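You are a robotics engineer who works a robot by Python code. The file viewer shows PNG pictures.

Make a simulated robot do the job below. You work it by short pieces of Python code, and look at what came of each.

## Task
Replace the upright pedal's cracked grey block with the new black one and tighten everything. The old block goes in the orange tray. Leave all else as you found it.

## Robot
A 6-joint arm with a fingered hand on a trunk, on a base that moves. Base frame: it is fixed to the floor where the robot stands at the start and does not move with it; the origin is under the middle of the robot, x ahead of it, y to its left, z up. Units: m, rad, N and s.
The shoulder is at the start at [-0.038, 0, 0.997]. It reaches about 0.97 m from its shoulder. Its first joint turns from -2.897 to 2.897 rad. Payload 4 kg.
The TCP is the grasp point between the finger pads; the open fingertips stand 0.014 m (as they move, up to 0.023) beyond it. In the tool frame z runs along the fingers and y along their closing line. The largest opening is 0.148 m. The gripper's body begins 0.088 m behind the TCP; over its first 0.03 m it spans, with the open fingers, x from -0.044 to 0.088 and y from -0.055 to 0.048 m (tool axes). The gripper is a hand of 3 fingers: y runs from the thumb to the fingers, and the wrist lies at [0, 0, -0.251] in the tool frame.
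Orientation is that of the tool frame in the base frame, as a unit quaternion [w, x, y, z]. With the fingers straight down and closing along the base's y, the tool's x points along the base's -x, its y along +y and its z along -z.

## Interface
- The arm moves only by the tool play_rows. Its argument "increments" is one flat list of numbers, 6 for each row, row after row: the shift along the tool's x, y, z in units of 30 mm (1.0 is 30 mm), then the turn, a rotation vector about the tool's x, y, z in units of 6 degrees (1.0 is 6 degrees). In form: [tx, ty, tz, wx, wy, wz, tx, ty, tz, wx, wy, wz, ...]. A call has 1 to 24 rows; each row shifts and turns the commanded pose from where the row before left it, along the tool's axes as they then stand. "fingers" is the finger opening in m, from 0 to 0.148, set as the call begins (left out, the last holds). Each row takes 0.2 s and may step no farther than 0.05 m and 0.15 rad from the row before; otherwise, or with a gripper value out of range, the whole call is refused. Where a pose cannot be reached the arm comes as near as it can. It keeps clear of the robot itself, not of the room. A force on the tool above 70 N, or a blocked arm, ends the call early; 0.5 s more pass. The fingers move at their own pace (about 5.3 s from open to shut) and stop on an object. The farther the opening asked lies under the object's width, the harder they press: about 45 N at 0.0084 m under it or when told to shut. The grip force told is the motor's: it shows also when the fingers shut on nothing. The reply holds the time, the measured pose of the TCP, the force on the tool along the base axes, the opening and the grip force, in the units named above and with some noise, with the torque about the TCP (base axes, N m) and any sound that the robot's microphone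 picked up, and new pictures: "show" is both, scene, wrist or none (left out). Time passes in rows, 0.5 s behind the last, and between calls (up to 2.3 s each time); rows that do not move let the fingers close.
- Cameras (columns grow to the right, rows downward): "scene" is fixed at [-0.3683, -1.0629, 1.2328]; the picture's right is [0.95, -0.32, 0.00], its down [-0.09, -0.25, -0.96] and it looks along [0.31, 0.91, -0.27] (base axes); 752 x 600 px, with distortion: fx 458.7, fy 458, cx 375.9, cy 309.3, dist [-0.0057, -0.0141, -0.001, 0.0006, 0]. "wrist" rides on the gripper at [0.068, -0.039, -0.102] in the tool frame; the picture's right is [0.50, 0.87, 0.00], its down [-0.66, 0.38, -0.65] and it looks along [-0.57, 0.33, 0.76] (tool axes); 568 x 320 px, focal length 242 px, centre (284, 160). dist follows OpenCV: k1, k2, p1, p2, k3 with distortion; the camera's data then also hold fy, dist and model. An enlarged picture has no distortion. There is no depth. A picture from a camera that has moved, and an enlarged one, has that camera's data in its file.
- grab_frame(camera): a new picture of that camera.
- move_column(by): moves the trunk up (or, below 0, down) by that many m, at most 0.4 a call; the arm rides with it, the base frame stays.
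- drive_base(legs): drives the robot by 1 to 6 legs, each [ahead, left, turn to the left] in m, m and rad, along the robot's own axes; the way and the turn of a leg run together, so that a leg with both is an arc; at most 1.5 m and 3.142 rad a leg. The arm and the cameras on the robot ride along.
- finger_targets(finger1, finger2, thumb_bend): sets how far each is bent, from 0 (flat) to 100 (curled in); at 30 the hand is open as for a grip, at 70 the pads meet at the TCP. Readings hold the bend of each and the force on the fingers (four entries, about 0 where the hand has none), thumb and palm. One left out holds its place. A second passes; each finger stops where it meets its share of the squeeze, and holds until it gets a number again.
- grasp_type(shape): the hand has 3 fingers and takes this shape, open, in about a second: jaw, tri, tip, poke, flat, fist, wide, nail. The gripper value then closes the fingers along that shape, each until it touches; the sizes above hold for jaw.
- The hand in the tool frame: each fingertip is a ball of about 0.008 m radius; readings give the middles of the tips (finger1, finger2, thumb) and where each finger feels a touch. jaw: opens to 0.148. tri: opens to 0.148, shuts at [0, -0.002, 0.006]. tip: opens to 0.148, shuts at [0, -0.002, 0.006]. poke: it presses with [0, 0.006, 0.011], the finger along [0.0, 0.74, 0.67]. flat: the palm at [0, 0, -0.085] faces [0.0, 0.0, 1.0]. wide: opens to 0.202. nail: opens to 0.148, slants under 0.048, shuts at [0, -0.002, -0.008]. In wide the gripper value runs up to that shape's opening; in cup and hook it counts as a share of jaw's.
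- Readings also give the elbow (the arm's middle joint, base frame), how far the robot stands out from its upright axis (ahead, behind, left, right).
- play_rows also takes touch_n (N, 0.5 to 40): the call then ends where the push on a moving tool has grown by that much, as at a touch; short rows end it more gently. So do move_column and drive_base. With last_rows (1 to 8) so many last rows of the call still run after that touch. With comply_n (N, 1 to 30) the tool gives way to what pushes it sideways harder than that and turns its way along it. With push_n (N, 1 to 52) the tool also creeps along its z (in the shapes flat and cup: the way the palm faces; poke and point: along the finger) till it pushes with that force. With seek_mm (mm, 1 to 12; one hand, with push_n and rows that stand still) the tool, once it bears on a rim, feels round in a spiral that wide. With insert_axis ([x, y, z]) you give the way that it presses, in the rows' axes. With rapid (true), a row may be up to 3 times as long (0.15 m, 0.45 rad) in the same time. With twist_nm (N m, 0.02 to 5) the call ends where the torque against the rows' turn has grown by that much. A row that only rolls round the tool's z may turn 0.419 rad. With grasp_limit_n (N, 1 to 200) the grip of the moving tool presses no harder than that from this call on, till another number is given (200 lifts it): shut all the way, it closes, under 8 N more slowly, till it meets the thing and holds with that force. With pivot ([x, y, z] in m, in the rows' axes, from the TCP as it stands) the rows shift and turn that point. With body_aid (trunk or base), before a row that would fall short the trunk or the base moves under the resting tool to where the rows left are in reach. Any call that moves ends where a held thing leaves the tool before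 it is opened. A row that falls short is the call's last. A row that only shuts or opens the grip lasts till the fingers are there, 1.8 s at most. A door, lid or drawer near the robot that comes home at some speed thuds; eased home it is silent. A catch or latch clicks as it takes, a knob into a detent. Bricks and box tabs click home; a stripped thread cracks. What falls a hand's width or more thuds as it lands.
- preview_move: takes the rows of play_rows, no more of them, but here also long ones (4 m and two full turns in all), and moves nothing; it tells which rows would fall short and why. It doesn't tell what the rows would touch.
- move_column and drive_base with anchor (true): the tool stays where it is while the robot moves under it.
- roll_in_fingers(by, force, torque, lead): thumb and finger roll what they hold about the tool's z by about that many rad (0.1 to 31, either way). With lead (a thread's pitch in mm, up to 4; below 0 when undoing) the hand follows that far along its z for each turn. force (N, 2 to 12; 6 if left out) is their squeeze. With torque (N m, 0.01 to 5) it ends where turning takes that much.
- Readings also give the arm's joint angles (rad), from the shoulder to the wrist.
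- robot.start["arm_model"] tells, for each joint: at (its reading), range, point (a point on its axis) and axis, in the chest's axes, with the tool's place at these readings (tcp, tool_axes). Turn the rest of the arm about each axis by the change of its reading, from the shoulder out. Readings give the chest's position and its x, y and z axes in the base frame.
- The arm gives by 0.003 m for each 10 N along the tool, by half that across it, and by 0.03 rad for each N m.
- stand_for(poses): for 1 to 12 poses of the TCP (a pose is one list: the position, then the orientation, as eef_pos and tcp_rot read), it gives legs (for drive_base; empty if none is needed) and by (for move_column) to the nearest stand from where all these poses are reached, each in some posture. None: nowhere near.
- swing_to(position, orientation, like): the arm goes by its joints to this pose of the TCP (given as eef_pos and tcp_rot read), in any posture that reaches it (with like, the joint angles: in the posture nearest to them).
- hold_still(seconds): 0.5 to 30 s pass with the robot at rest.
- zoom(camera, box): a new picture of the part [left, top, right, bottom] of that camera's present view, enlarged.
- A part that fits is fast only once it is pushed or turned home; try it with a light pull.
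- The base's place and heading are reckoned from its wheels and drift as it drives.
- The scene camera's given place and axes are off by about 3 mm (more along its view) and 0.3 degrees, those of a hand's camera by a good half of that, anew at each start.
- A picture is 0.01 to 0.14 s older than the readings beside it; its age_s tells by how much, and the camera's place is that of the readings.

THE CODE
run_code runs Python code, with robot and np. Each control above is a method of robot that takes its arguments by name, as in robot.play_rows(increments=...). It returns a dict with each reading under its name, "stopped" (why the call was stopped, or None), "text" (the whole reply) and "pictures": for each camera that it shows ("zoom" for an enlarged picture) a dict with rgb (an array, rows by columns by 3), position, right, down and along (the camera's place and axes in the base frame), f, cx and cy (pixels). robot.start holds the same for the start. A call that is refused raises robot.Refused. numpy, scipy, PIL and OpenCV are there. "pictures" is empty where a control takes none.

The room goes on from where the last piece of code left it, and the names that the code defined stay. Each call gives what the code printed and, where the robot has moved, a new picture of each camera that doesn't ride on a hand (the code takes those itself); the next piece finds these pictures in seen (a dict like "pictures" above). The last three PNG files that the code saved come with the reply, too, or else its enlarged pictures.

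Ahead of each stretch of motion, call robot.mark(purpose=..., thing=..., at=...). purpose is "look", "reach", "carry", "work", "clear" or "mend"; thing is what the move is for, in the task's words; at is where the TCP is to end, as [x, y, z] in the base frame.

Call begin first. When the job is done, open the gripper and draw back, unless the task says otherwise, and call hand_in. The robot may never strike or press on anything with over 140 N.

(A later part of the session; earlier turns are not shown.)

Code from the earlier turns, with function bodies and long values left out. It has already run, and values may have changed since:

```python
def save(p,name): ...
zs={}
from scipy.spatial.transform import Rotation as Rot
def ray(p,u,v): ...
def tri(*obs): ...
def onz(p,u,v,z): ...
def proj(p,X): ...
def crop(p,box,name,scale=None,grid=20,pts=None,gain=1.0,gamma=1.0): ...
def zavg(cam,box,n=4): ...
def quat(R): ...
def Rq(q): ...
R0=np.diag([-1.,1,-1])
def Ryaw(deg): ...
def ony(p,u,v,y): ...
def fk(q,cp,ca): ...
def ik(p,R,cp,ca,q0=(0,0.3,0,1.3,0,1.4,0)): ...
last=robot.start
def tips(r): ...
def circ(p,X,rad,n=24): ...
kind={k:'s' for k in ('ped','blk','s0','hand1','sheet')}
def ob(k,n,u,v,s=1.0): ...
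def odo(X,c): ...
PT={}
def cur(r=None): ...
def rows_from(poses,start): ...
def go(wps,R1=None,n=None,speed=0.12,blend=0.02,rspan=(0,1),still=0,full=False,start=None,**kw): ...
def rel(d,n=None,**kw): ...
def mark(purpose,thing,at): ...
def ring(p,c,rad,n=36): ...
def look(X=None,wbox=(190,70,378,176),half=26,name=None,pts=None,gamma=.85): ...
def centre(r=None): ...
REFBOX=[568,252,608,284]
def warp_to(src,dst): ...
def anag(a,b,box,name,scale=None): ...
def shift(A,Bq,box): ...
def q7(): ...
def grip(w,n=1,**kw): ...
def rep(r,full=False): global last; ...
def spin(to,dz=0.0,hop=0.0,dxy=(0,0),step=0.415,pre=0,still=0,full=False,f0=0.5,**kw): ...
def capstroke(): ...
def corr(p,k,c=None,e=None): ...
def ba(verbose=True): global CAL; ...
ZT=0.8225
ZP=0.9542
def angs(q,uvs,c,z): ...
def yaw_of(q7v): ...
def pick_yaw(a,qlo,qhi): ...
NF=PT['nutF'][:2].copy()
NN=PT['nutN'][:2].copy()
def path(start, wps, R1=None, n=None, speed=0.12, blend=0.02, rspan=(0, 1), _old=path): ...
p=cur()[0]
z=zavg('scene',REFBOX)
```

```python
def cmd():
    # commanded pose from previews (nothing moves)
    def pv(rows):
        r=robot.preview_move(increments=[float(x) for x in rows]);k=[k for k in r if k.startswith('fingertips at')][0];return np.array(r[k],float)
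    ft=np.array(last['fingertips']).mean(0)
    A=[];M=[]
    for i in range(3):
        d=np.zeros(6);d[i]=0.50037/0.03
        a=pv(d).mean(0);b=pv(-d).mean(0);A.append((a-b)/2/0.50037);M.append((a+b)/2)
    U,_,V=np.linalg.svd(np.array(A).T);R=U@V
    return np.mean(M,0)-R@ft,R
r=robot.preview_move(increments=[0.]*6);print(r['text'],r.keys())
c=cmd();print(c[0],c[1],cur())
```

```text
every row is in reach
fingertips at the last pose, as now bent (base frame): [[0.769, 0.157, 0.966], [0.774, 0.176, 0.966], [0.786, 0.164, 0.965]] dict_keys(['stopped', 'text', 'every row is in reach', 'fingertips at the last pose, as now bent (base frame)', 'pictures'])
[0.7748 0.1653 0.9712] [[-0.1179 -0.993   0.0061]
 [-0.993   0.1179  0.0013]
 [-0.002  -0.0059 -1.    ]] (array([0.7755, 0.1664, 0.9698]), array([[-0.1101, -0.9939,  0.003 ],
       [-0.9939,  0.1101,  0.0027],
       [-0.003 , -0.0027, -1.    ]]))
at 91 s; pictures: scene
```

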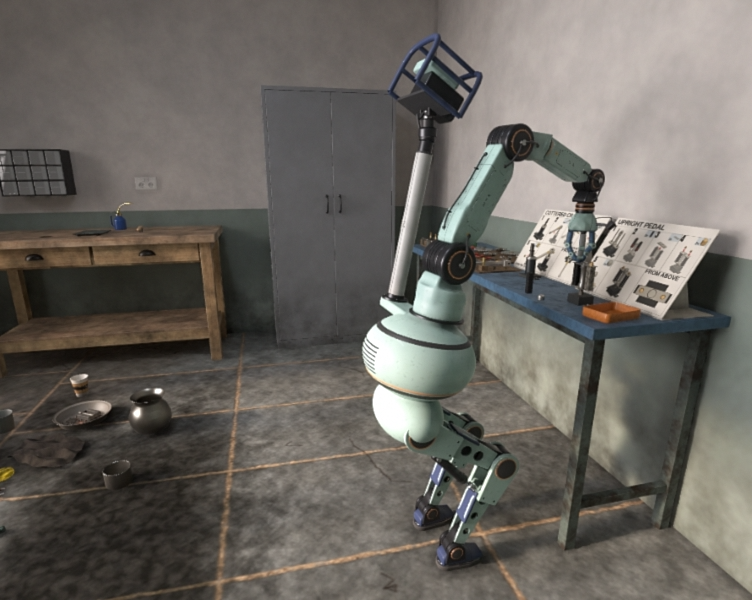

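```python
def go(wps,R1=None,n=None,speed=0.12,blend=0.02,rspan=(0,1),still=0,full=False,**kw):
    if np.ndim(wps[0])==0: wps=[wps]
    st=cmd()
    inc=rows_from(path(st,wps,R1,n,speed,blend,rspan),st)+[0.]*6*still
    return rep(robot.play_rows(increments=inc,**kw),full)
def rel(d,n=None,**kw): return go(cmd()[0]+np.array(d),None,n,**kw)
def spin2(a,xy,z0,z1,still=0,step=0.415,**kw):
    # roll by a about the tool's z; first row goes to (xy,z0) and levels the tool, last row goes to z1
    p,R=cmd();sg=np.sign(a)
    if abs(a)<=0.28: turns=[a/2,a/2]
    else:
        m=int(np.ceil((abs(a)-0.28)/step));turns=[sg*0.14]+[(a-sg*0.28)/m]*m+[sg*0.14]
    y0=Rot.from_matrix(R@R0.T).as_euler('ZYX',degrees=True)[0]
    inc=rows_from([(np.array([xy[0],xy[1],z0]),Ryaw(y0-np.degrees(turns[0])))],(p,R))
    for t in turns[1:-1]: inc+=[0,0,0,0,0,np.degrees(t)/6]
    inc+=[0,0,(z0-z1)/0.03,0,0,np.degrees(turns[-1])/6]+[0.]*6*still
    r=rep(robot.play_rows(increments=[float(x) for x in inc],**kw));print('   q7',q7());return r
ST=5*np.pi/3
def nutstroke(xy,zg,pull=0.003):
    grip(0.015)
    spin2(ST,xy,max(zg+0.003,0.974),zg)
    grip(0.0,grasp_limit_n=10);centre()
    spin2(-ST,xy,zg+0.001,zg+0.001+pull,still=3);centre()
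NF=np.array([0.775,0.1658])
nutstroke(NF,0.9703)
s,w=look(name='v14',pts=lambda q:[proj(q,PT[n]) for n in ('nutN','nutF','pnb','pnf','pff','pfb')])
z=zavg('scene',REFBOX);crop(z,(130,80,530,320),'a.png',scale=2)
```

```text
t 92.3 pos [0.7744, 0.1647, 0.9711] yaw 83.4 z [0.001 0.001] F [0.6, 0.1, 0.8] M [0.02, 0.0, -0.02] w 0.0146 gf 0.0 ff [0.0, 0.1, 0.0] stop None {'mean force': [0.29, 1.55, -0.33]}
t 95.6 pos [0.7738, 0.1657, 0.9694] yaw 143.2 z [-0.003  0.003] F [0.1, 0.5, 0.1] M [-0.04, -0.02, -0.01] w 0.0151 gf 0.1 ff [0.1, 0.0, 0.1] stop None {}
   q7 2.335
t 96.7 pos [0.7742, 0.166, 0.9691] yaw 143.4 z [-0.004  0.001] F [1.0, 0.6, -0.5] M [0.02, -0.01, -0.03] w 0.0062 gf 7.5 ff [6.3, 5.4, 7.7] stop None {'mean force': [0.6, 0.21, 0.32], 'touch': [[0.0048, 0.003, 0.0054], [-0.0041, 0.0029, 0.0047], [-0.0012, -0.0056, 0.0062]]}
tips [[0.0097, 0.0055, 0.0058], [-0.0099, 0.0053, 0.0064], [-0.0007, -0.0112, 0.0062]] centre(tool) [-0. -0.] rad 0.0112 world [0.7742 0.1661 0.963 ]
t 100.2 pos [0.7746, 0.167, 0.9747] yaw 83.0 z [-0.    -0.003] F [0.5, 0.6, -0.1] M [0.01, -0.02, 0.02] w 0.0063 gf 7.0 ff [6.9, 6.9, 7.3] stop None {'mean force': [0.18, 1.02, -1.26], 'touch': [[0.0056, 0.0021, 0.0065], [-0.0058, 0.0027, 0.007], [-0.0004, -0.0048, 0.0076]]}
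   q7 -2.897
tips [[0.0098, 0.0054, 0.0058], [-0.0094, 0.0052, 0.0049], [-0.0007, -0.0112, 0.0062]] centre(tool) [ 0.0003 -0.0002] rad 0.0111 world [0.7748 0.1667 0.9691]
at 100 s; pictures: scene, b.png, a.png
```

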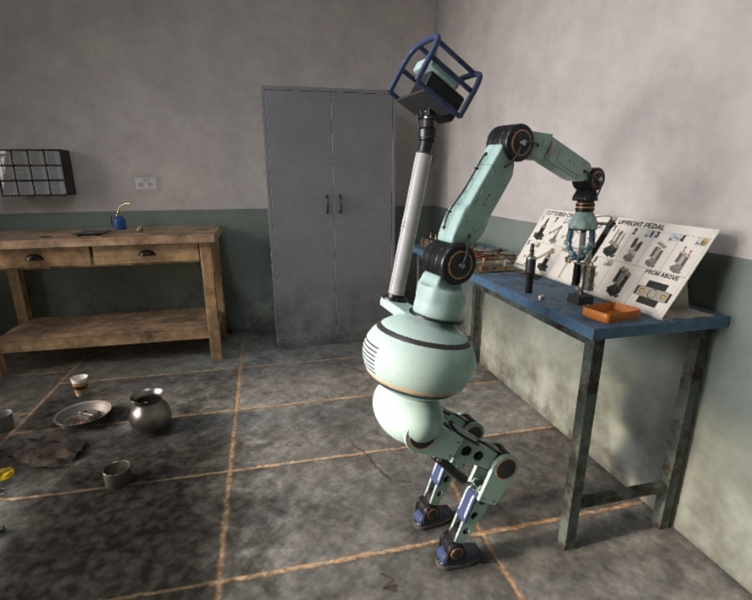

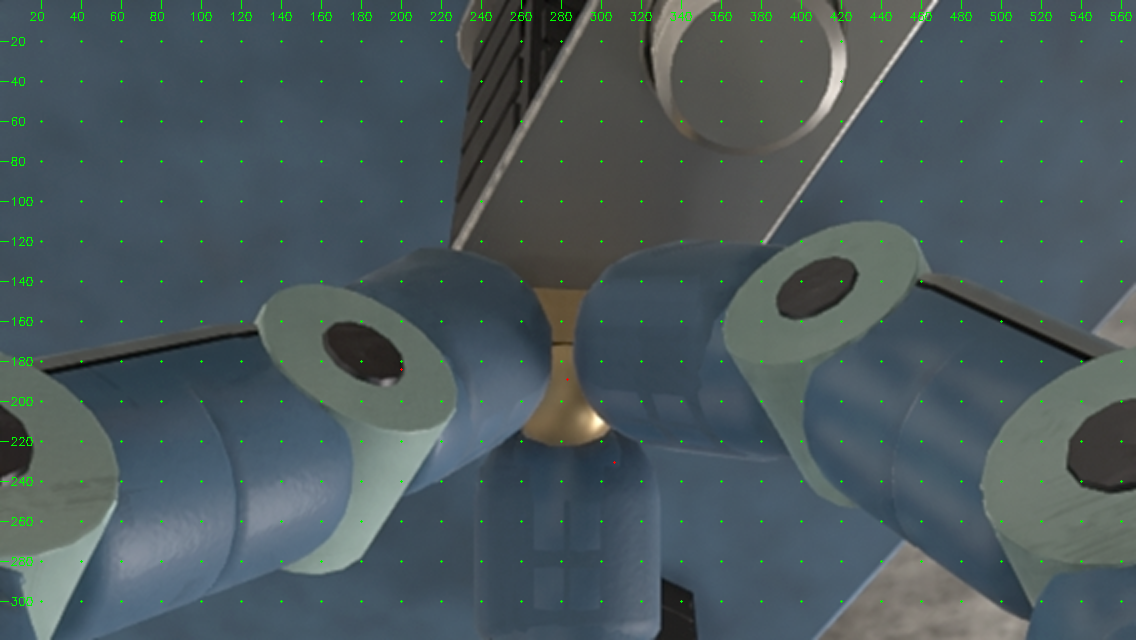

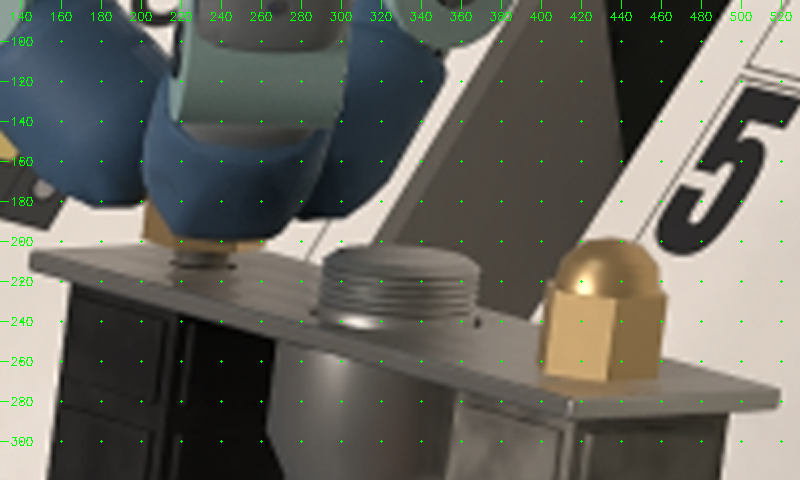

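```python
nutstroke(NF,0.970,pull=0.0015)
s,w=look(name='v15',pts=lambda q:[proj(q,PT[n]) for n in ('nutN','nutF','pnb','pnf','pff','pfb')])
z=zavg('scene',REFBOX);crop(z,(130,80,530,320),'a.png',scale=2)
```

```text
t 101.3 pos [0.7745, 0.1669, 0.9748] yaw 83.0 z [-0.    -0.003] F [1.1, 0.4, -0.6] M [-0.03, -0.05, -0.01] w 0.0156 gf 0.1 ff [0.0, 0.0, 0.0] stop None {'mean force': [0.29, 0.1, 0.13]}
t 104.6 pos [0.775, 0.1654, 0.9684] yaw 143.0 z [0.003 0.003] F [0.4, 0.1, -0.2] M [0.06, -0.02, 0.04] w 0.0161 gf 0.2 ff [0.0, 0.0, 0.0] stop None {}
   q7 2.335
t 105.6 pos [0.7747, 0.1656, 0.9684] yaw 143.1 z [0.001 0.004] F [0.0, 0.4, -0.1] M [0.0, 0.03, -0.04] w 0.0091 gf 7.0 ff [5.3, 5.2, 5.7] stop None {'mean force': [0.23, 0.15, 0.64], 'touch': [[0.0048, 0.0026, 0.0054], [-0.0043, 0.0028, 0.0053], [-0.0002, -0.0063, 0.0053]]}
tips [[0.0084, 0.0057, 0.0054], [-0.01, 0.0061, 0.0043], [-0.0005, -0.0125, 0.0052]] centre(tool) [-0.001 -0.001] rad 0.0115 world [0.7746 0.167  0.9634]
t 109.1 pos [0.7749, 0.1672, 0.9708] yaw 83.2 z [-0.001  0.001] F [-0.3, -0.2, -4.2] M [-0.04, 0.02, 0.01] w 0.0087 gf 9.8 ff [7.4, 7.4, 8.5] stop None {'mean force': [-0.4, -0.07, -3.76], 'touch': [[0.0045, 0.0025, 0.0046], [-0.0046, 0.0029, 0.0046], [-0.0005, -0.0059, 0.0048]]}
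   q7 -2.899
tips [[0.0102, 0.0051, 0.0053], [-0.0084, 0.0055, 0.0047], [-0.0005, -0.0125, 0.0052]] centre(tool) [ 0.0008 -0.0012] rad 0.0114 world [0.776  0.1663 0.9657]
at 109 s; pictures: scene, b.png, a.png
```

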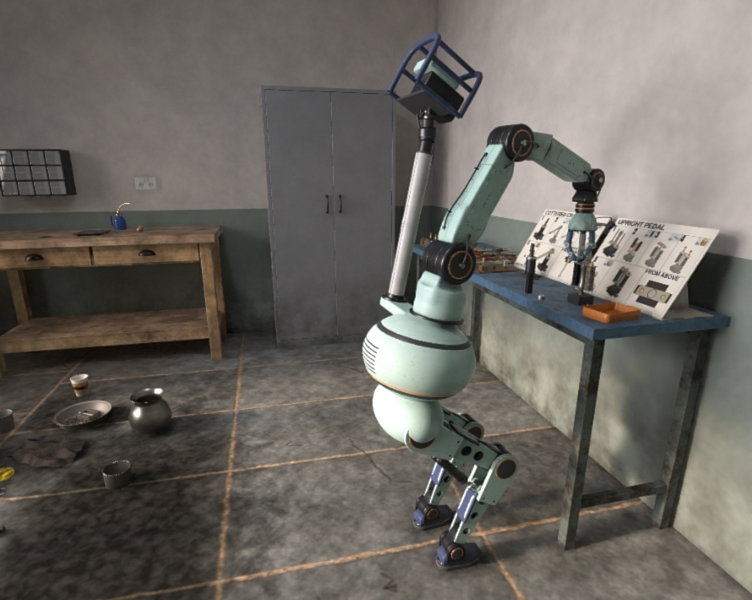

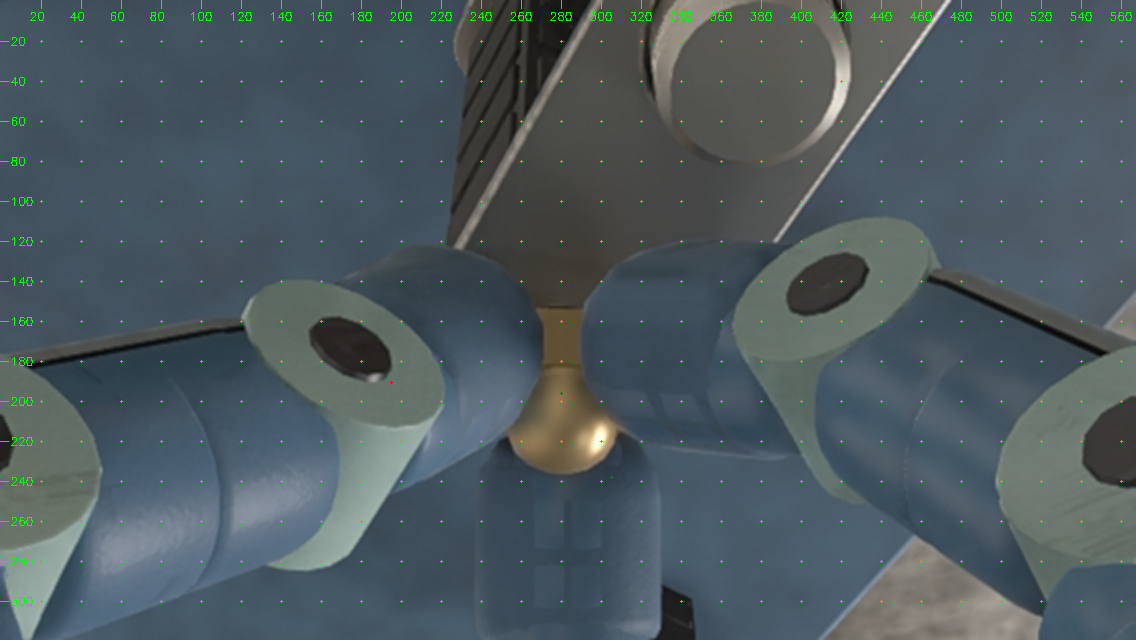

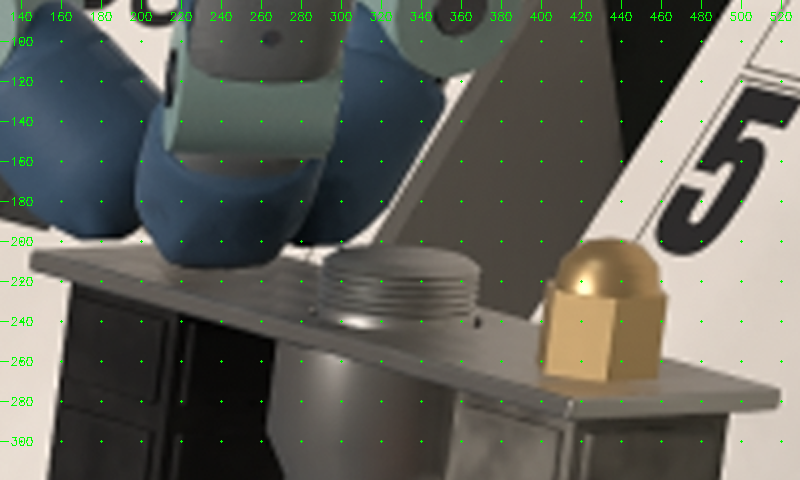

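```python
nutstroke(NF,0.971,pull=0.0015)
s,w=look(name='v16',pts=lambda q:[proj(q,PT[n]) for n in ('nutN','nutF','pnb','pnf','pff','pfb')])
z=zavg('scene',REFBOX);crop(z,(130,80,530,320),'a.png',scale=2)
```

```text
t 110.6 pos [0.7749, 0.1672, 0.9709] yaw 83.0 z [-0.001  0.001] F [0.3, 0.4, 0.4] M [-0.03, 0.01, 0.02] w 0.0147 gf 0.1 ff [0.1, 0.0, 0.1] stop None {'mean force': [-0.27, -0.22, -0.69]}
t 113.8 pos [0.7745, 0.1674, 0.9709] yaw 143.2 z [-0.004  0.001] F [-0.5, -0.7, 0.3] M [-0.01, -0.01, -0.02] w 0.0161 gf 0.1 ff [0.1, 0.0, 0.0] stop None {}
   q7 2.335
t 114.9 pos [0.7749, 0.1664, 0.9717] yaw 143.3 z [-0.003  0.003] F [-0.3, -0.2, -0.7] M [0.01, -0.03, 0.0] w 0.0086 gf 7.1 ff [6.5, 5.4, 5.6] stop None {'mean force': [0.22, -0.05, -0.02], 'touch': [[0.0049, 0.0036, 0.0067], [-0.0036, 0.002, 0.0045], [0.0003, -0.0059, 0.0046]]}
tips [[0.0105, 0.0067, 0.0053], [-0.0091, 0.0054, 0.0048], [-0.0002, -0.0118, 0.0051]] centre(tool) [ 0.0011 -0.0002] rad 0.0117 world [0.7759 0.1659 0.9666]
t 118.4 pos [0.7748, 0.1651, 0.9738] yaw 83.2 z [0. 0.] F [0.4, 0.6, 1.0] M [0.02, -0.01, 0.0] w 0.0084 gf 6.8 ff [6.8, 6.0, 6.5] stop None {'mean force': [0.44, 0.66, 0.57], 'touch': [[0.0047, 0.0034, 0.0051], [-0.0045, 0.0017, 0.0042], [-0.0002, -0.0066, 0.0057]]}
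   q7 -2.902
tips [[0.0101, 0.0061, 0.0055], [-0.0091, 0.0054, 0.0048], [-0.0003, -0.0123, 0.0061]] centre(tool) [ 0.0007 -0.0007] rad 0.0116 world [0.7755 0.1643 0.9683]
at 118 s; pictures: scene, b.png, a.png
```

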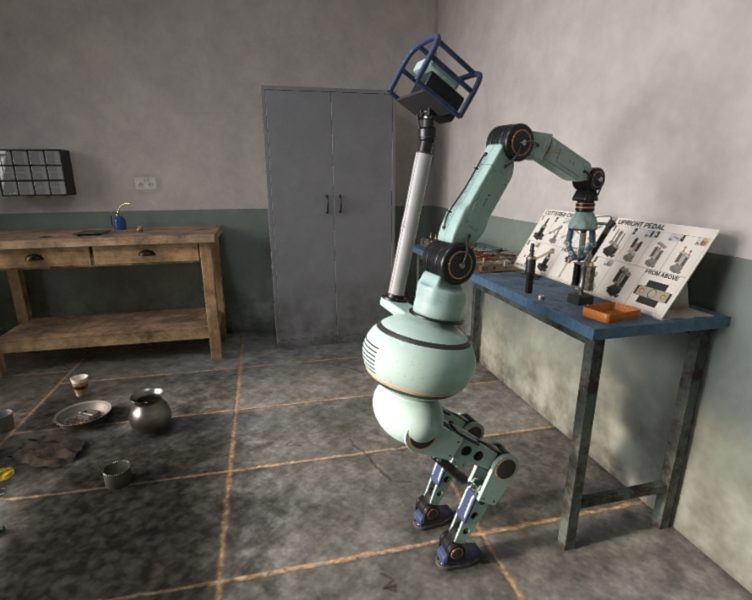

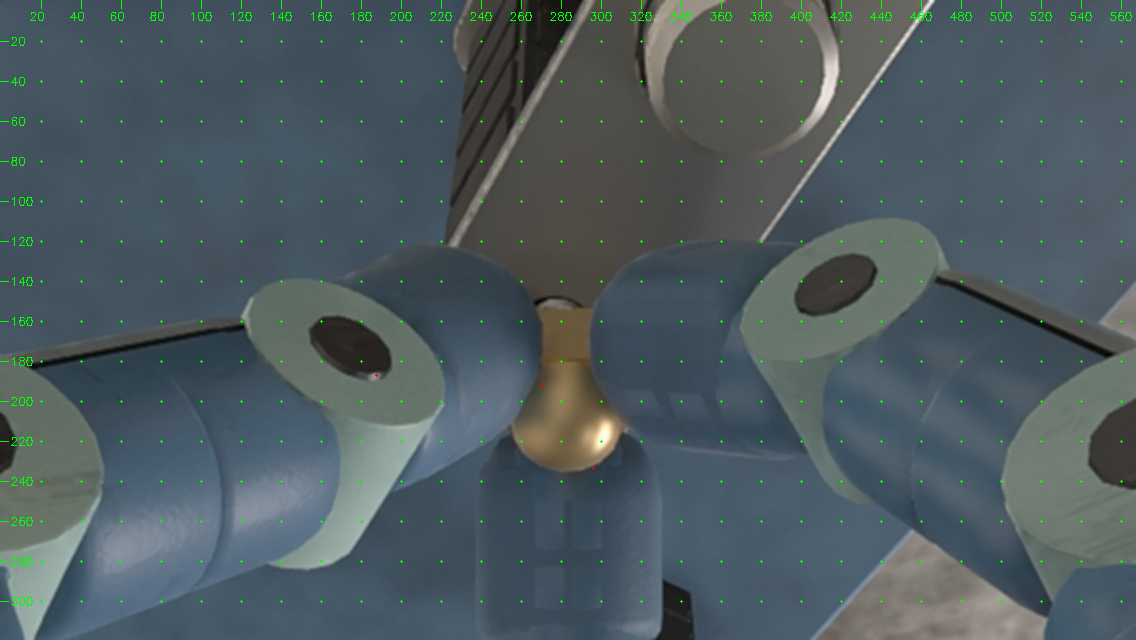

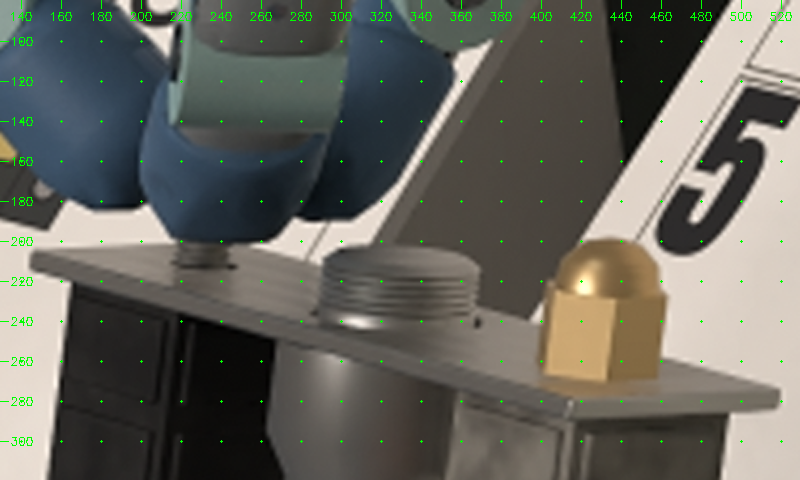

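```python
NFXY=[0.675,0.162]
mark('carry',"the far brass nut",NFXY+[ZT+0.014])
r=rel([0,0,0.010],n=3,touch_n=4)
z=zavg('scene',REFBOX);zs['rodF']=z;crop(z,(130,80,530,320),'c.png',scale=2)
if r['stopped'] is None and r['grip_width']>0.005 and r['grip_force']>3:
    r=go([list(NF)+[1.005],[0.69,0.162,1.005],NFXY+[0.95],NFXY+[ZT+0.022]],-70.,n=20,blend=0.03)
    if r['stopped'] is None:
        r=go(NFXY+[ZT+0.010],-70.,n=6,touch_n=2)
s,w=look(name='v17');print(tips(last))
```

```text
t 119.5 pos [0.7738, 0.1672, 0.9844] yaw 83.0 z [-0.001  0.001] F [-0.7, 0.0, 0.2] M [0.02, 0.01, 0.0] w 0.0083 gf 7.1 ff [7.0, 5.5, 6.1] stop None {'touch': [[0.0051, 0.0031, 0.0059], [-0.0038, 0.0027, 0.0055], [-0.0003, -0.0058, 0.0055]]}
t 123.8 pos [0.6744, 0.1612, 0.8454] yaw -69.7 z [-0.002  0.001] F [0.8, 0.3, 0.9] M [0.01, -0.03, 0.0] w 0.0091 gf 7.7 ff [6.5, 5.4, 6.5] stop None {'touch': [[0.0049, 0.0025, 0.0058], [-0.0035, 0.002, 0.0052], [-0.0008, -0.0057, 0.0047]]}
t 125.6 pos [0.6758, 0.1623, 0.8339] yaw -70.0 z [-0.003  0.002] F [-0.4, 0.2, 0.7] M [0.03, 0.03, -0.01] w 0.0086 gf 8.7 ff [9.1, 6.7, 7.2] stop stopped in row 6: the force on the tool changed by as much as was asked; the commanded pose now lies on the row's line, as far along as the tool got {'touch': [[0.0059, 0.0022, 0.0076], [-0.0038, 0.0015, 0.0048], [-0.0001, -0.006, 0.0054]], 'stopped in row 6': "the force on the tool changed by as much as was asked; the commanded pose now lies on the row's line, as far along as the tool got"}
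[[0.6773 0.1739 0.8279]
 [0.684  0.1556 0.8291]
 [0.6642 0.1587 0.8295]]
at 126 s; pictures: scene, c.png, a.png, b.png
```

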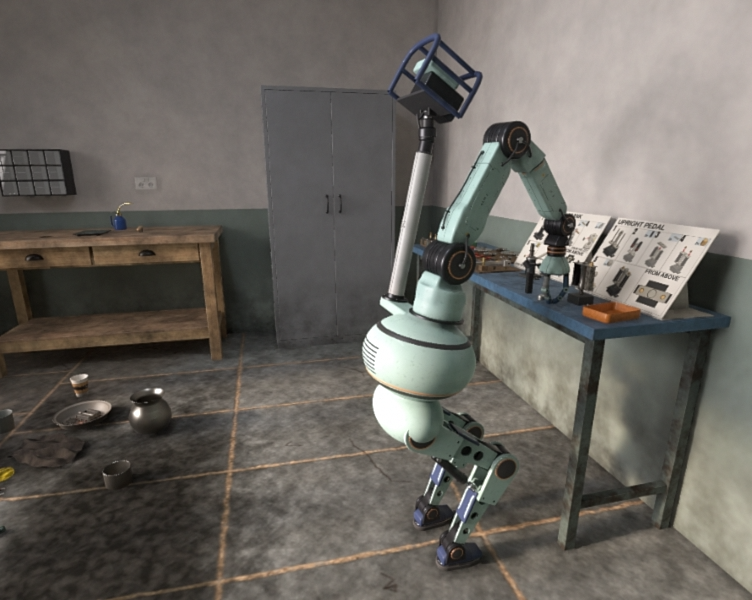

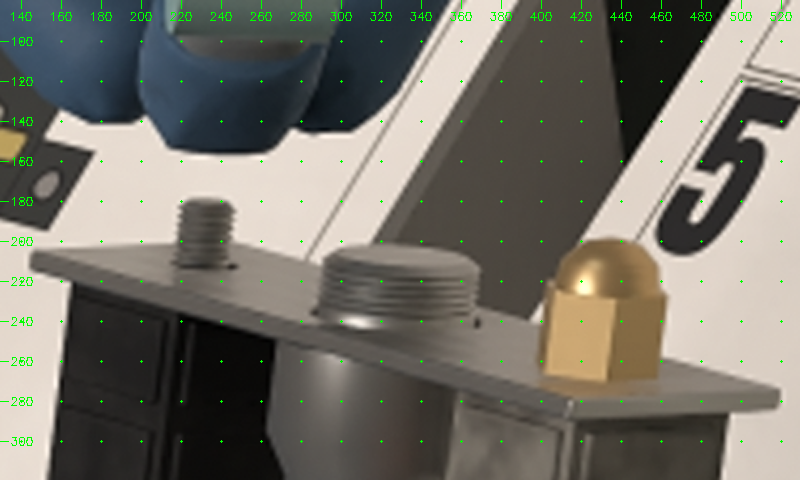

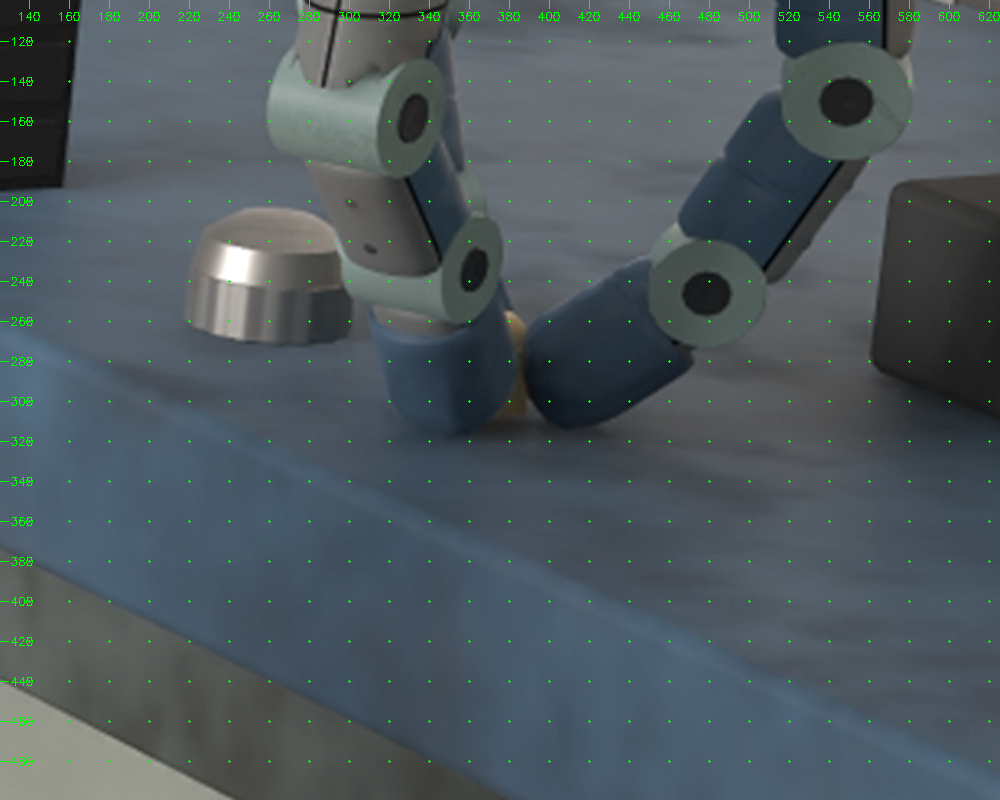

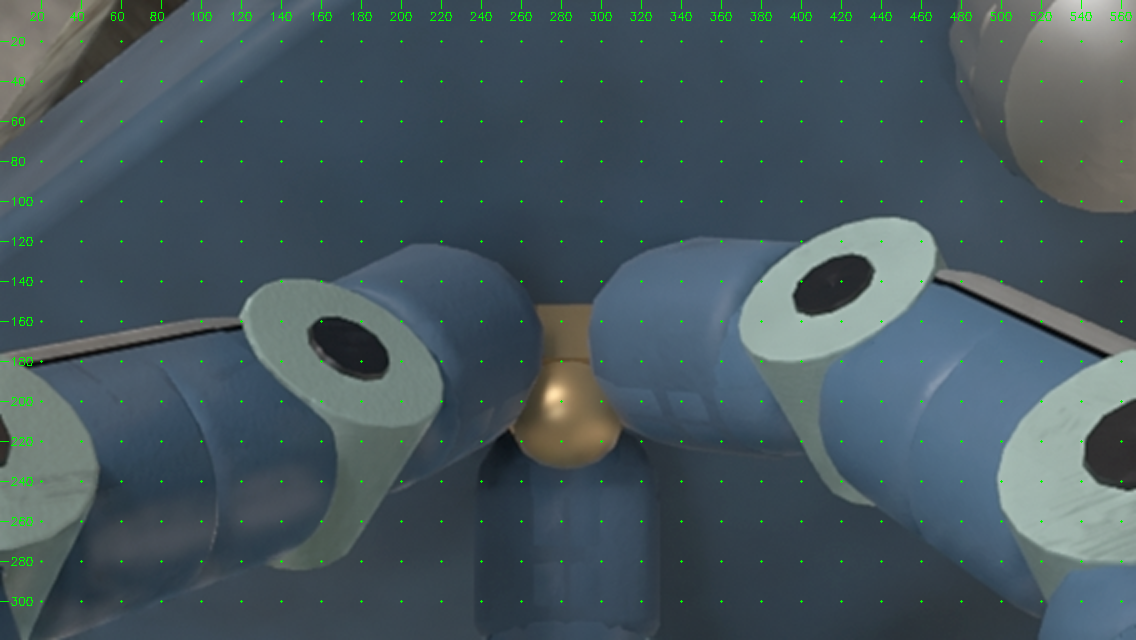

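```python
NFW=centre();NFC=cmd()[0];print(NFC)
mark('clear',"the far brass nut",NFXY+[0.87])
grip(0.017)
p=cmd()[0]
r=go([p[0],p[1],0.868],-80.,n=3,rspan=(0.34,1))
zs['nfw']=zavg('wrist',(190,40,378,146));kind['nfw']='w';crop(zs['nfw'],(0,0,568,320),'c.png',scale=2)
mark('reach',"the near brass nut",list(NN)+[0.9695])
r=go([[0.678,0.16,1.01],list(NN)+[1.01],list(NN)+[0.986]],-245.3,n=21,blend=0.03)
print(q7())
s,w=look(name='v18',pts=lambda q:[proj(q,PT[n]) for n in ('nutN','nutF','pnb','pnf','pff','pfb')])
```

```text
tips [[0.0104, 0.0054, 0.006], [-0.0091, 0.0054, 0.0048], [0.0006, -0.0121, 0.0044]] centre(tool) [ 0.0006 -0.0006] rad 0.0115 world [0.675  0.1627 0.8288]
[0.6752 0.1614 0.8339]
t 126.8 pos [0.676, 0.1622, 0.8338] yaw -70.0 z [-0.003 -0.   ] F [-0.8, -1.2, 0.9] M [-0.02, 0.0, 0.02] w 0.0158 gf 0.0 ff [0.2, 0.3, 0.1] stop None {'mean force': [0.32, -0.48, 0.99]}
t 127.8 pos [0.6751, 0.1625, 0.8686] yaw -80.0 z [0.001 0.002] F [-0.5, 0.5, 0.2] M [0.02, -0.02, 0.01] w 0.0177 gf 0.0 ff [0.0, 0.0, 0.1] stop None {}
t 132.4 pos [0.7702, 0.1022, 0.9851] yaw 114.3 z [-0.003  0.002] F [0.4, -0.3, -0.6] M [0.0, -0.01, 0.02] w 0.0178 gf 0.2 ff [0.0, 0.0, 0.0] stop None {}
2.684
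at 132 s; pictures: scene, c.png, a.png, b.png
```

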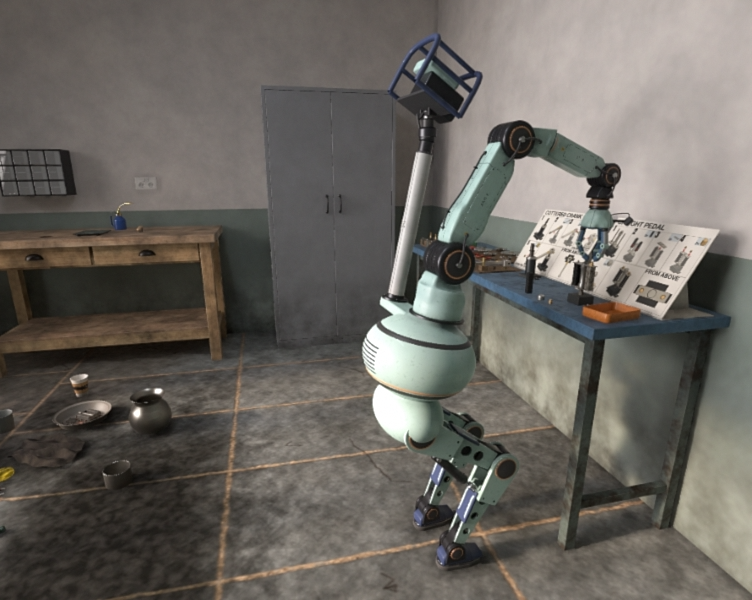

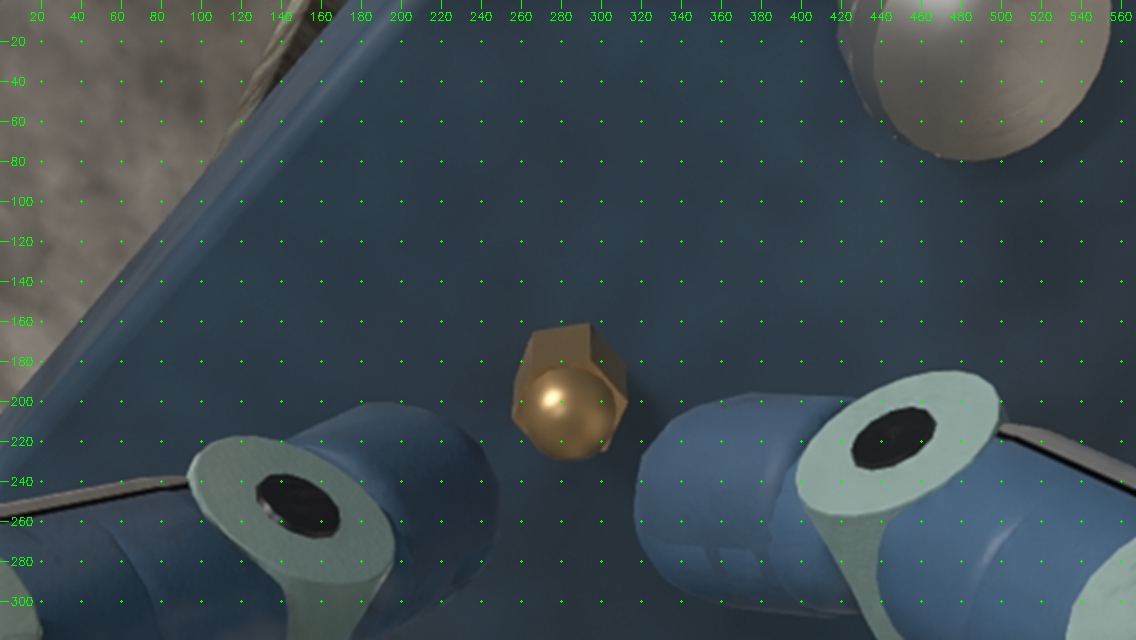

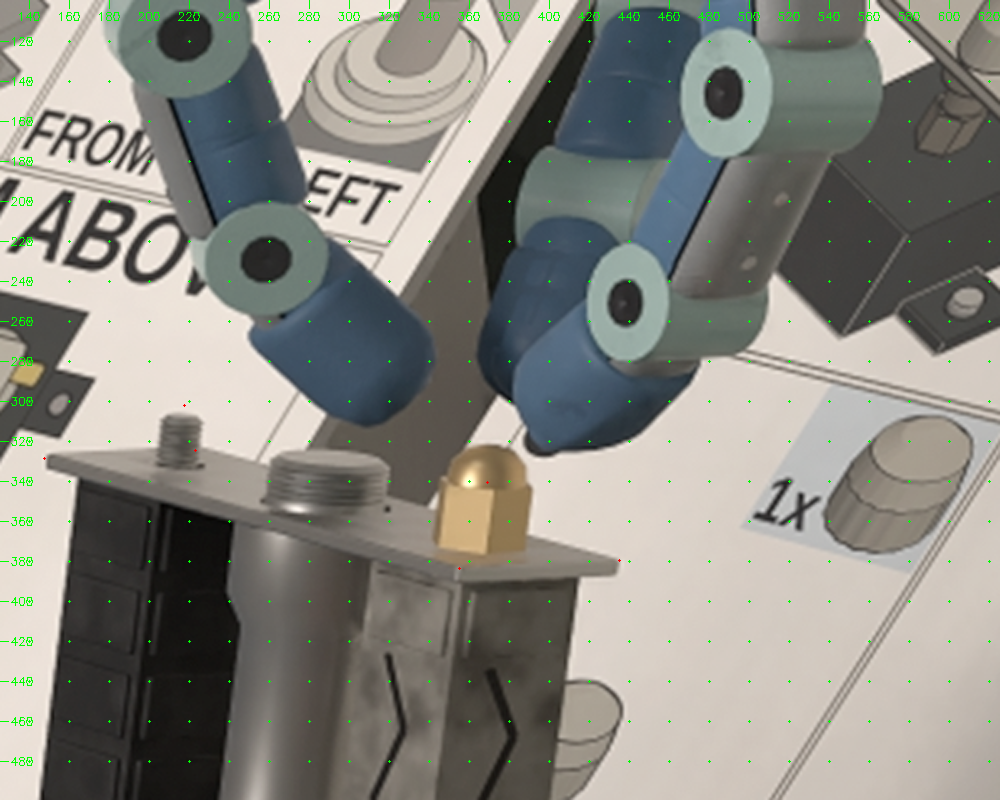

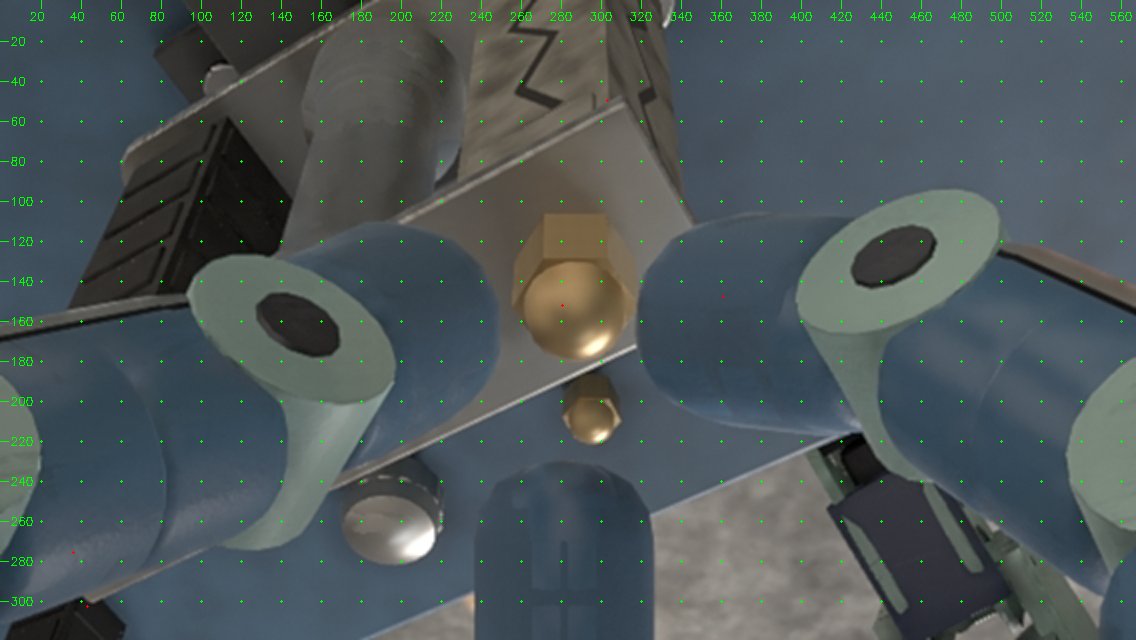

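```python
print(onz(w,287,152.5,0.9636))
NN=np.array([0.7688,0.0999])
r=go(list(NN)+[0.9695],-245.3,n=4,fingers=0.014,touch_n=3)
grip(0.0,grasp_limit_n=15);centre()
mark('work',"unscrew the near brass nut",list(NN)+[0.972])
spin2(-2.9-q7(),NN,0.970,0.9705,still=2);centre()
s,w=look(name='v19',pts=lambda q:[proj(q,PT[n]) for n in ('nutN','nutF','pnb','pnf','pff','pfb')])
```

```text
[0.768  0.0992 0.9636]
t 133.7 pos [0.7688, 0.1002, 0.9762] yaw 114.7 z [-0.006  0.006] F [-1.0, 0.1, 0.2] M [0.01, -0.02, -0.05] w 0.0133 gf 0.0 ff [0.0, 0.0, 0.1] stop stopped in row 4: the force on the tool changed by as much as was asked; the commanded pose now lies on the row's line, as far along as the tool got {'stopped in row 4': "the force on the tool changed by as much as was asked; the commanded pose now lies on the row's line, as far along as the tool got"}
t 135.0 pos [0.7698, 0.099, 0.9771] yaw 114.7 z [-0.003  0.007] F [0.8, -0.3, 5.3] M [0.0, 0.0, 0.0] w 0.0014 gf 5.2 ff [4.6, 4.1, 4.5] stop None {'mean force': [0.23, -0.26, 1.56], 'touch': [[0.0023, 0.0014, 0.0094], [-0.0027, 0.0003, 0.0088], [0.0003, -0.0029, 0.009]]}
tips [[0.0058, 0.0045, 0.005], [-0.0063, 0.0028, 0.0047], [0.0001, -0.0071, 0.0048]] centre(tool) [0.0003 0.    ] rad 0.0071 world [0.7699 0.0988 0.9723]
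t 138.4 pos [0.7697, 0.0987, 0.9767] yaw 74.3 z [0.007 0.   ] F [-0.4, -1.3, 16.1] M [-0.01, -0.01, -0.03] w 0.003 gf 5.3 ff [9.7, 7.1, 8.7] stop None {'mean force': [0.14, -0.18, 16.42], 'touch': [[0.0032, 0.0017, 0.0104], [-0.0039, 0.0019, 0.0108], [-0.0009, -0.0029, 0.0093]]}
   q7 -2.899
tips [[0.005, 0.004, 0.0047], [-0.0064, 0.0032, 0.0038], [0.001, -0.006, 0.0055]] centre(tool) [-0.0005  0.0004] rad 0.0066 world [0.7695 0.0993 0.972 ]
at 138 s; pictures: scene, a.png, b.png
```

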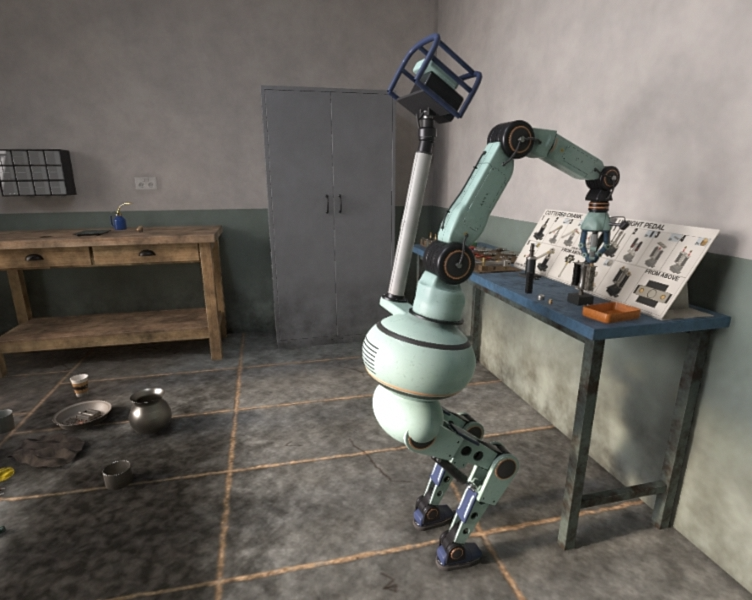

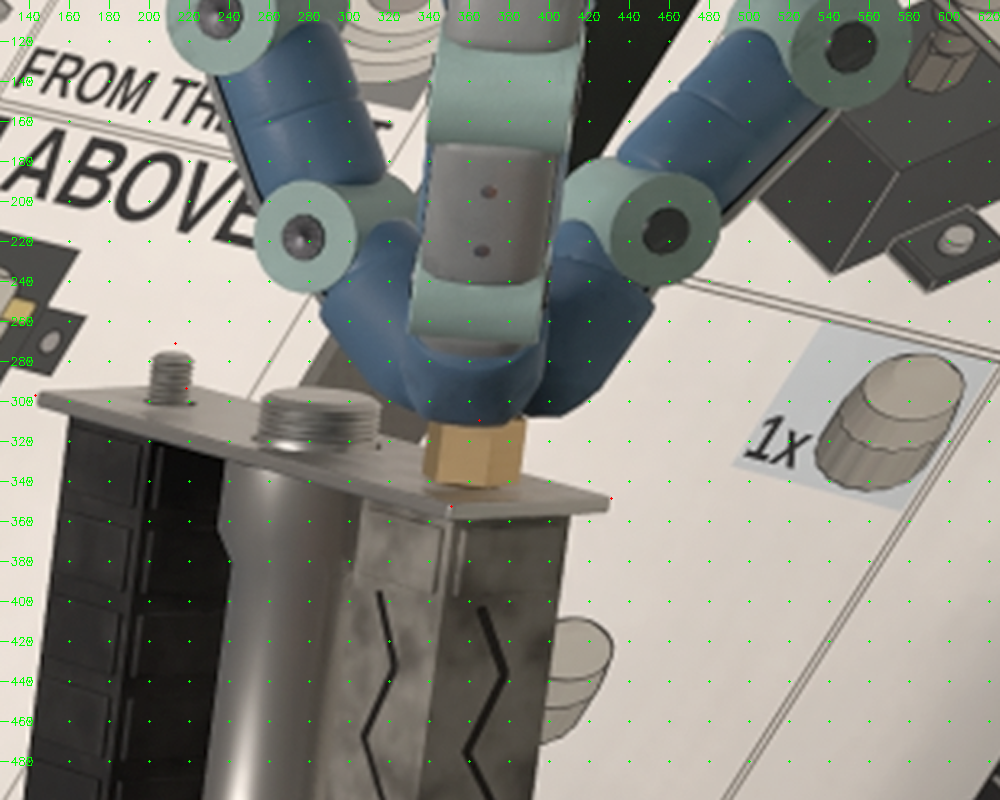

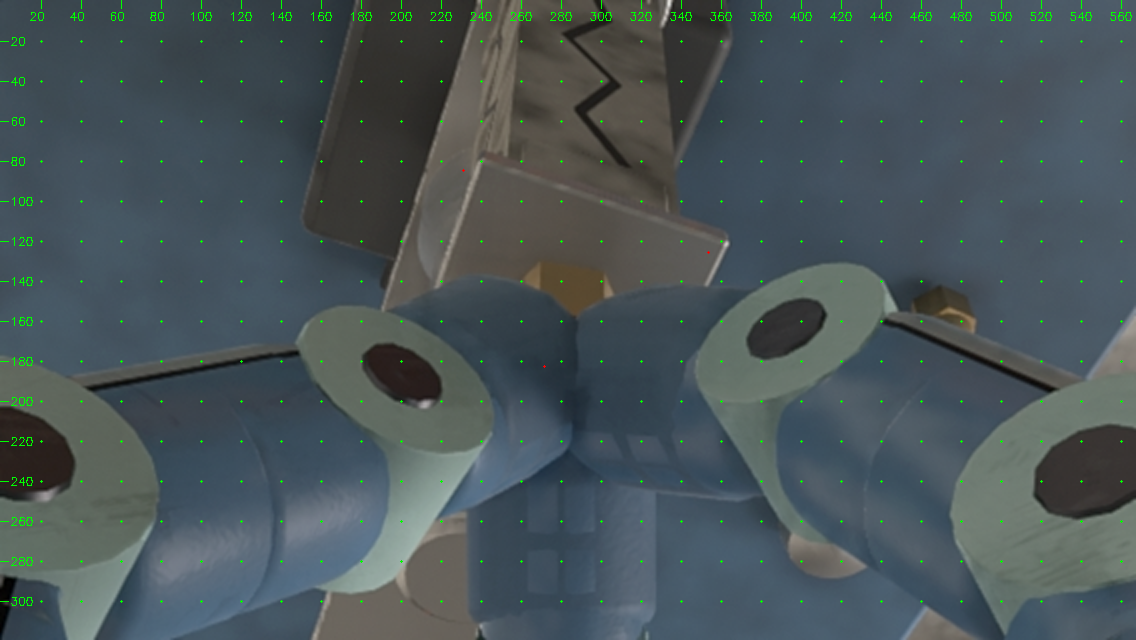

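```python
z=zavg('scene',REFBOX);anag(zs['rodF'],z,(370,180,500,300),'a.png')
crop(w,(240,115,330,170),'b.png',grid=10)
a=onz(w,270,130,ZP+.0007);b=onz(w,301.5,133.5,ZP+.0007);d=b-a;print(np.degrees(np.arctan2(d[1],d[0]))%60,np.linalg.norm(d))
```

```text
7.518331607666312 0.006357027802197811
at 138 s; pictures: a.png, b.png
```

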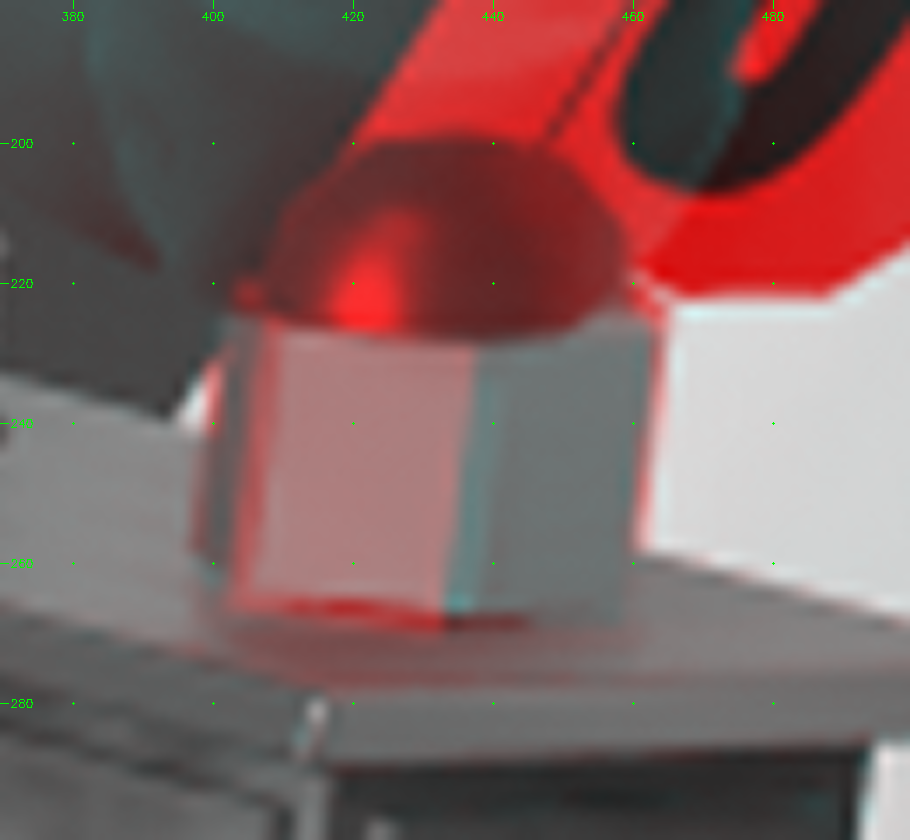

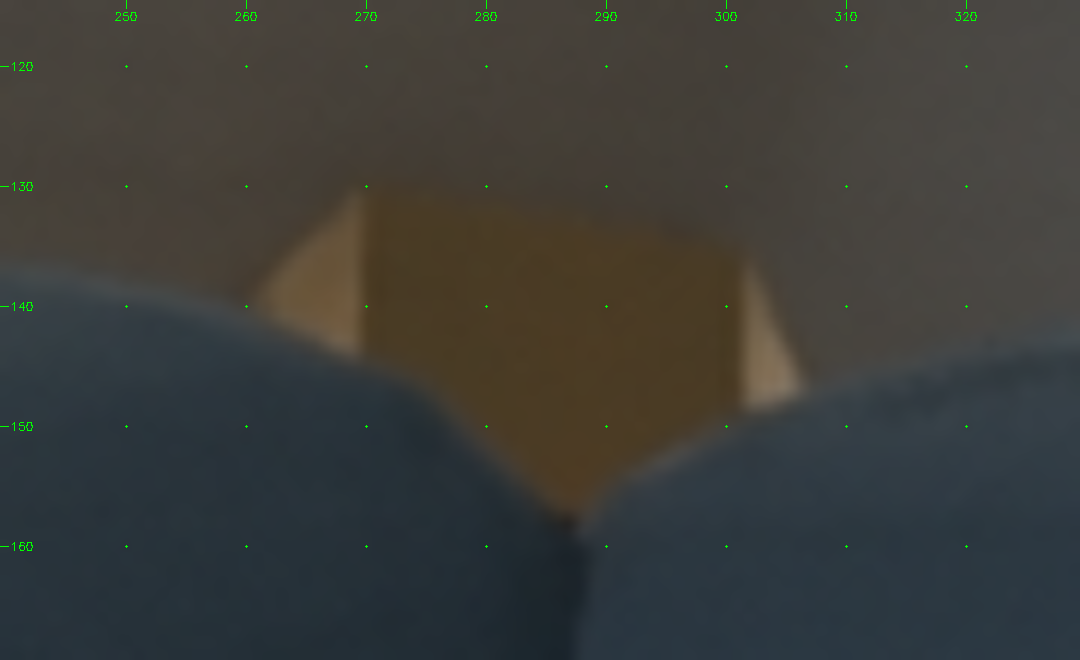

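```python
NN=np.array([0.7690,0.0996])
go(list(NN)+[0.976],None,n=2,still=2,fingers=0.016)
spin2(np.radians(309),NN,0.975,0.9702)
grip(0.0,grasp_limit_n=10);centre()
if last['grip_width']>0.004:
    spin2(-2.93-q7(),NN,0.971,0.9712,still=0);centre()
s,w=look(name='v20',pts=lambda q:[proj(q,PT[n]) for n in ('nutN','nutF','pnb','pnf','pff','pfb')])
```

```text
t 139.7 pos [0.7689, 0.0988, 0.9766] yaw 74.2 z [0.003 0.002] F [-0.5, 0.0, 0.3] M [-0.03, 0.02, 0.0] w 0.018 gf 0.0 ff [0.0, 0.0, 0.1] stop None {'mean force': [-0.19, -0.06, 0.47]}
t 143.1 pos [0.77, 0.0996, 0.9714] yaw 125.1 z [-0.007 -0.001] F [0.0, -0.9, -0.4] M [0.0, -0.01, 0.03] w 0.0172 gf 0.0 ff [0.1, 0.0, 0.1] stop None {}
   q7 2.498
t 144.4 pos [0.7698, 0.1008, 0.9717] yaw 125.4 z [-0.004  0.   ] F [-0.6, 0.8, 1.9] M [0.05, 0.03, -0.02] w 0.0073 gf 9.5 ff [5.1, 7.7, 7.5] stop None {'mean force': [-0.39, 0.69, 0.88], 'touch': [[0.0036, 0.0025, 0.0075], [-0.0051, 0.0026, 0.0067], [-0.0006, -0.0059, 0.0074]]}
tips [[0.0085, 0.0046, 0.0064], [-0.0098, 0.0061, 0.006], [-0.0003, -0.0108, 0.0063]] centre(tool) [-0.0011 -0.0001] rad 0.0107 world [0.7692 0.1018 0.9655]
t 147.8 pos [0.7691, 0.1006, 0.9729] yaw 76.0 z [0.002 0.001] F [1.3, 3.8, 5.0] M [0.04, 0.0, 0.0] w 0.008 gf 10.1 ff [8.1, 12.2, 9.8] stop None {'touch': [[0.0034, 0.0031, 0.0078], [-0.0045, 0.0033, 0.0075], [-0.0002, -0.0052, 0.0065]]}
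   q7 -2.93
tips [[0.0085, 0.0046, 0.0064], [-0.0093, 0.0059, 0.0065], [-0.0001, -0.0098, 0.0058]] centre(tool) [-0.0008  0.0004] rad 0.0102 world [0.7689 0.1014 0.9667]
at 148 s; pictures: scene, a.png, b.png
```

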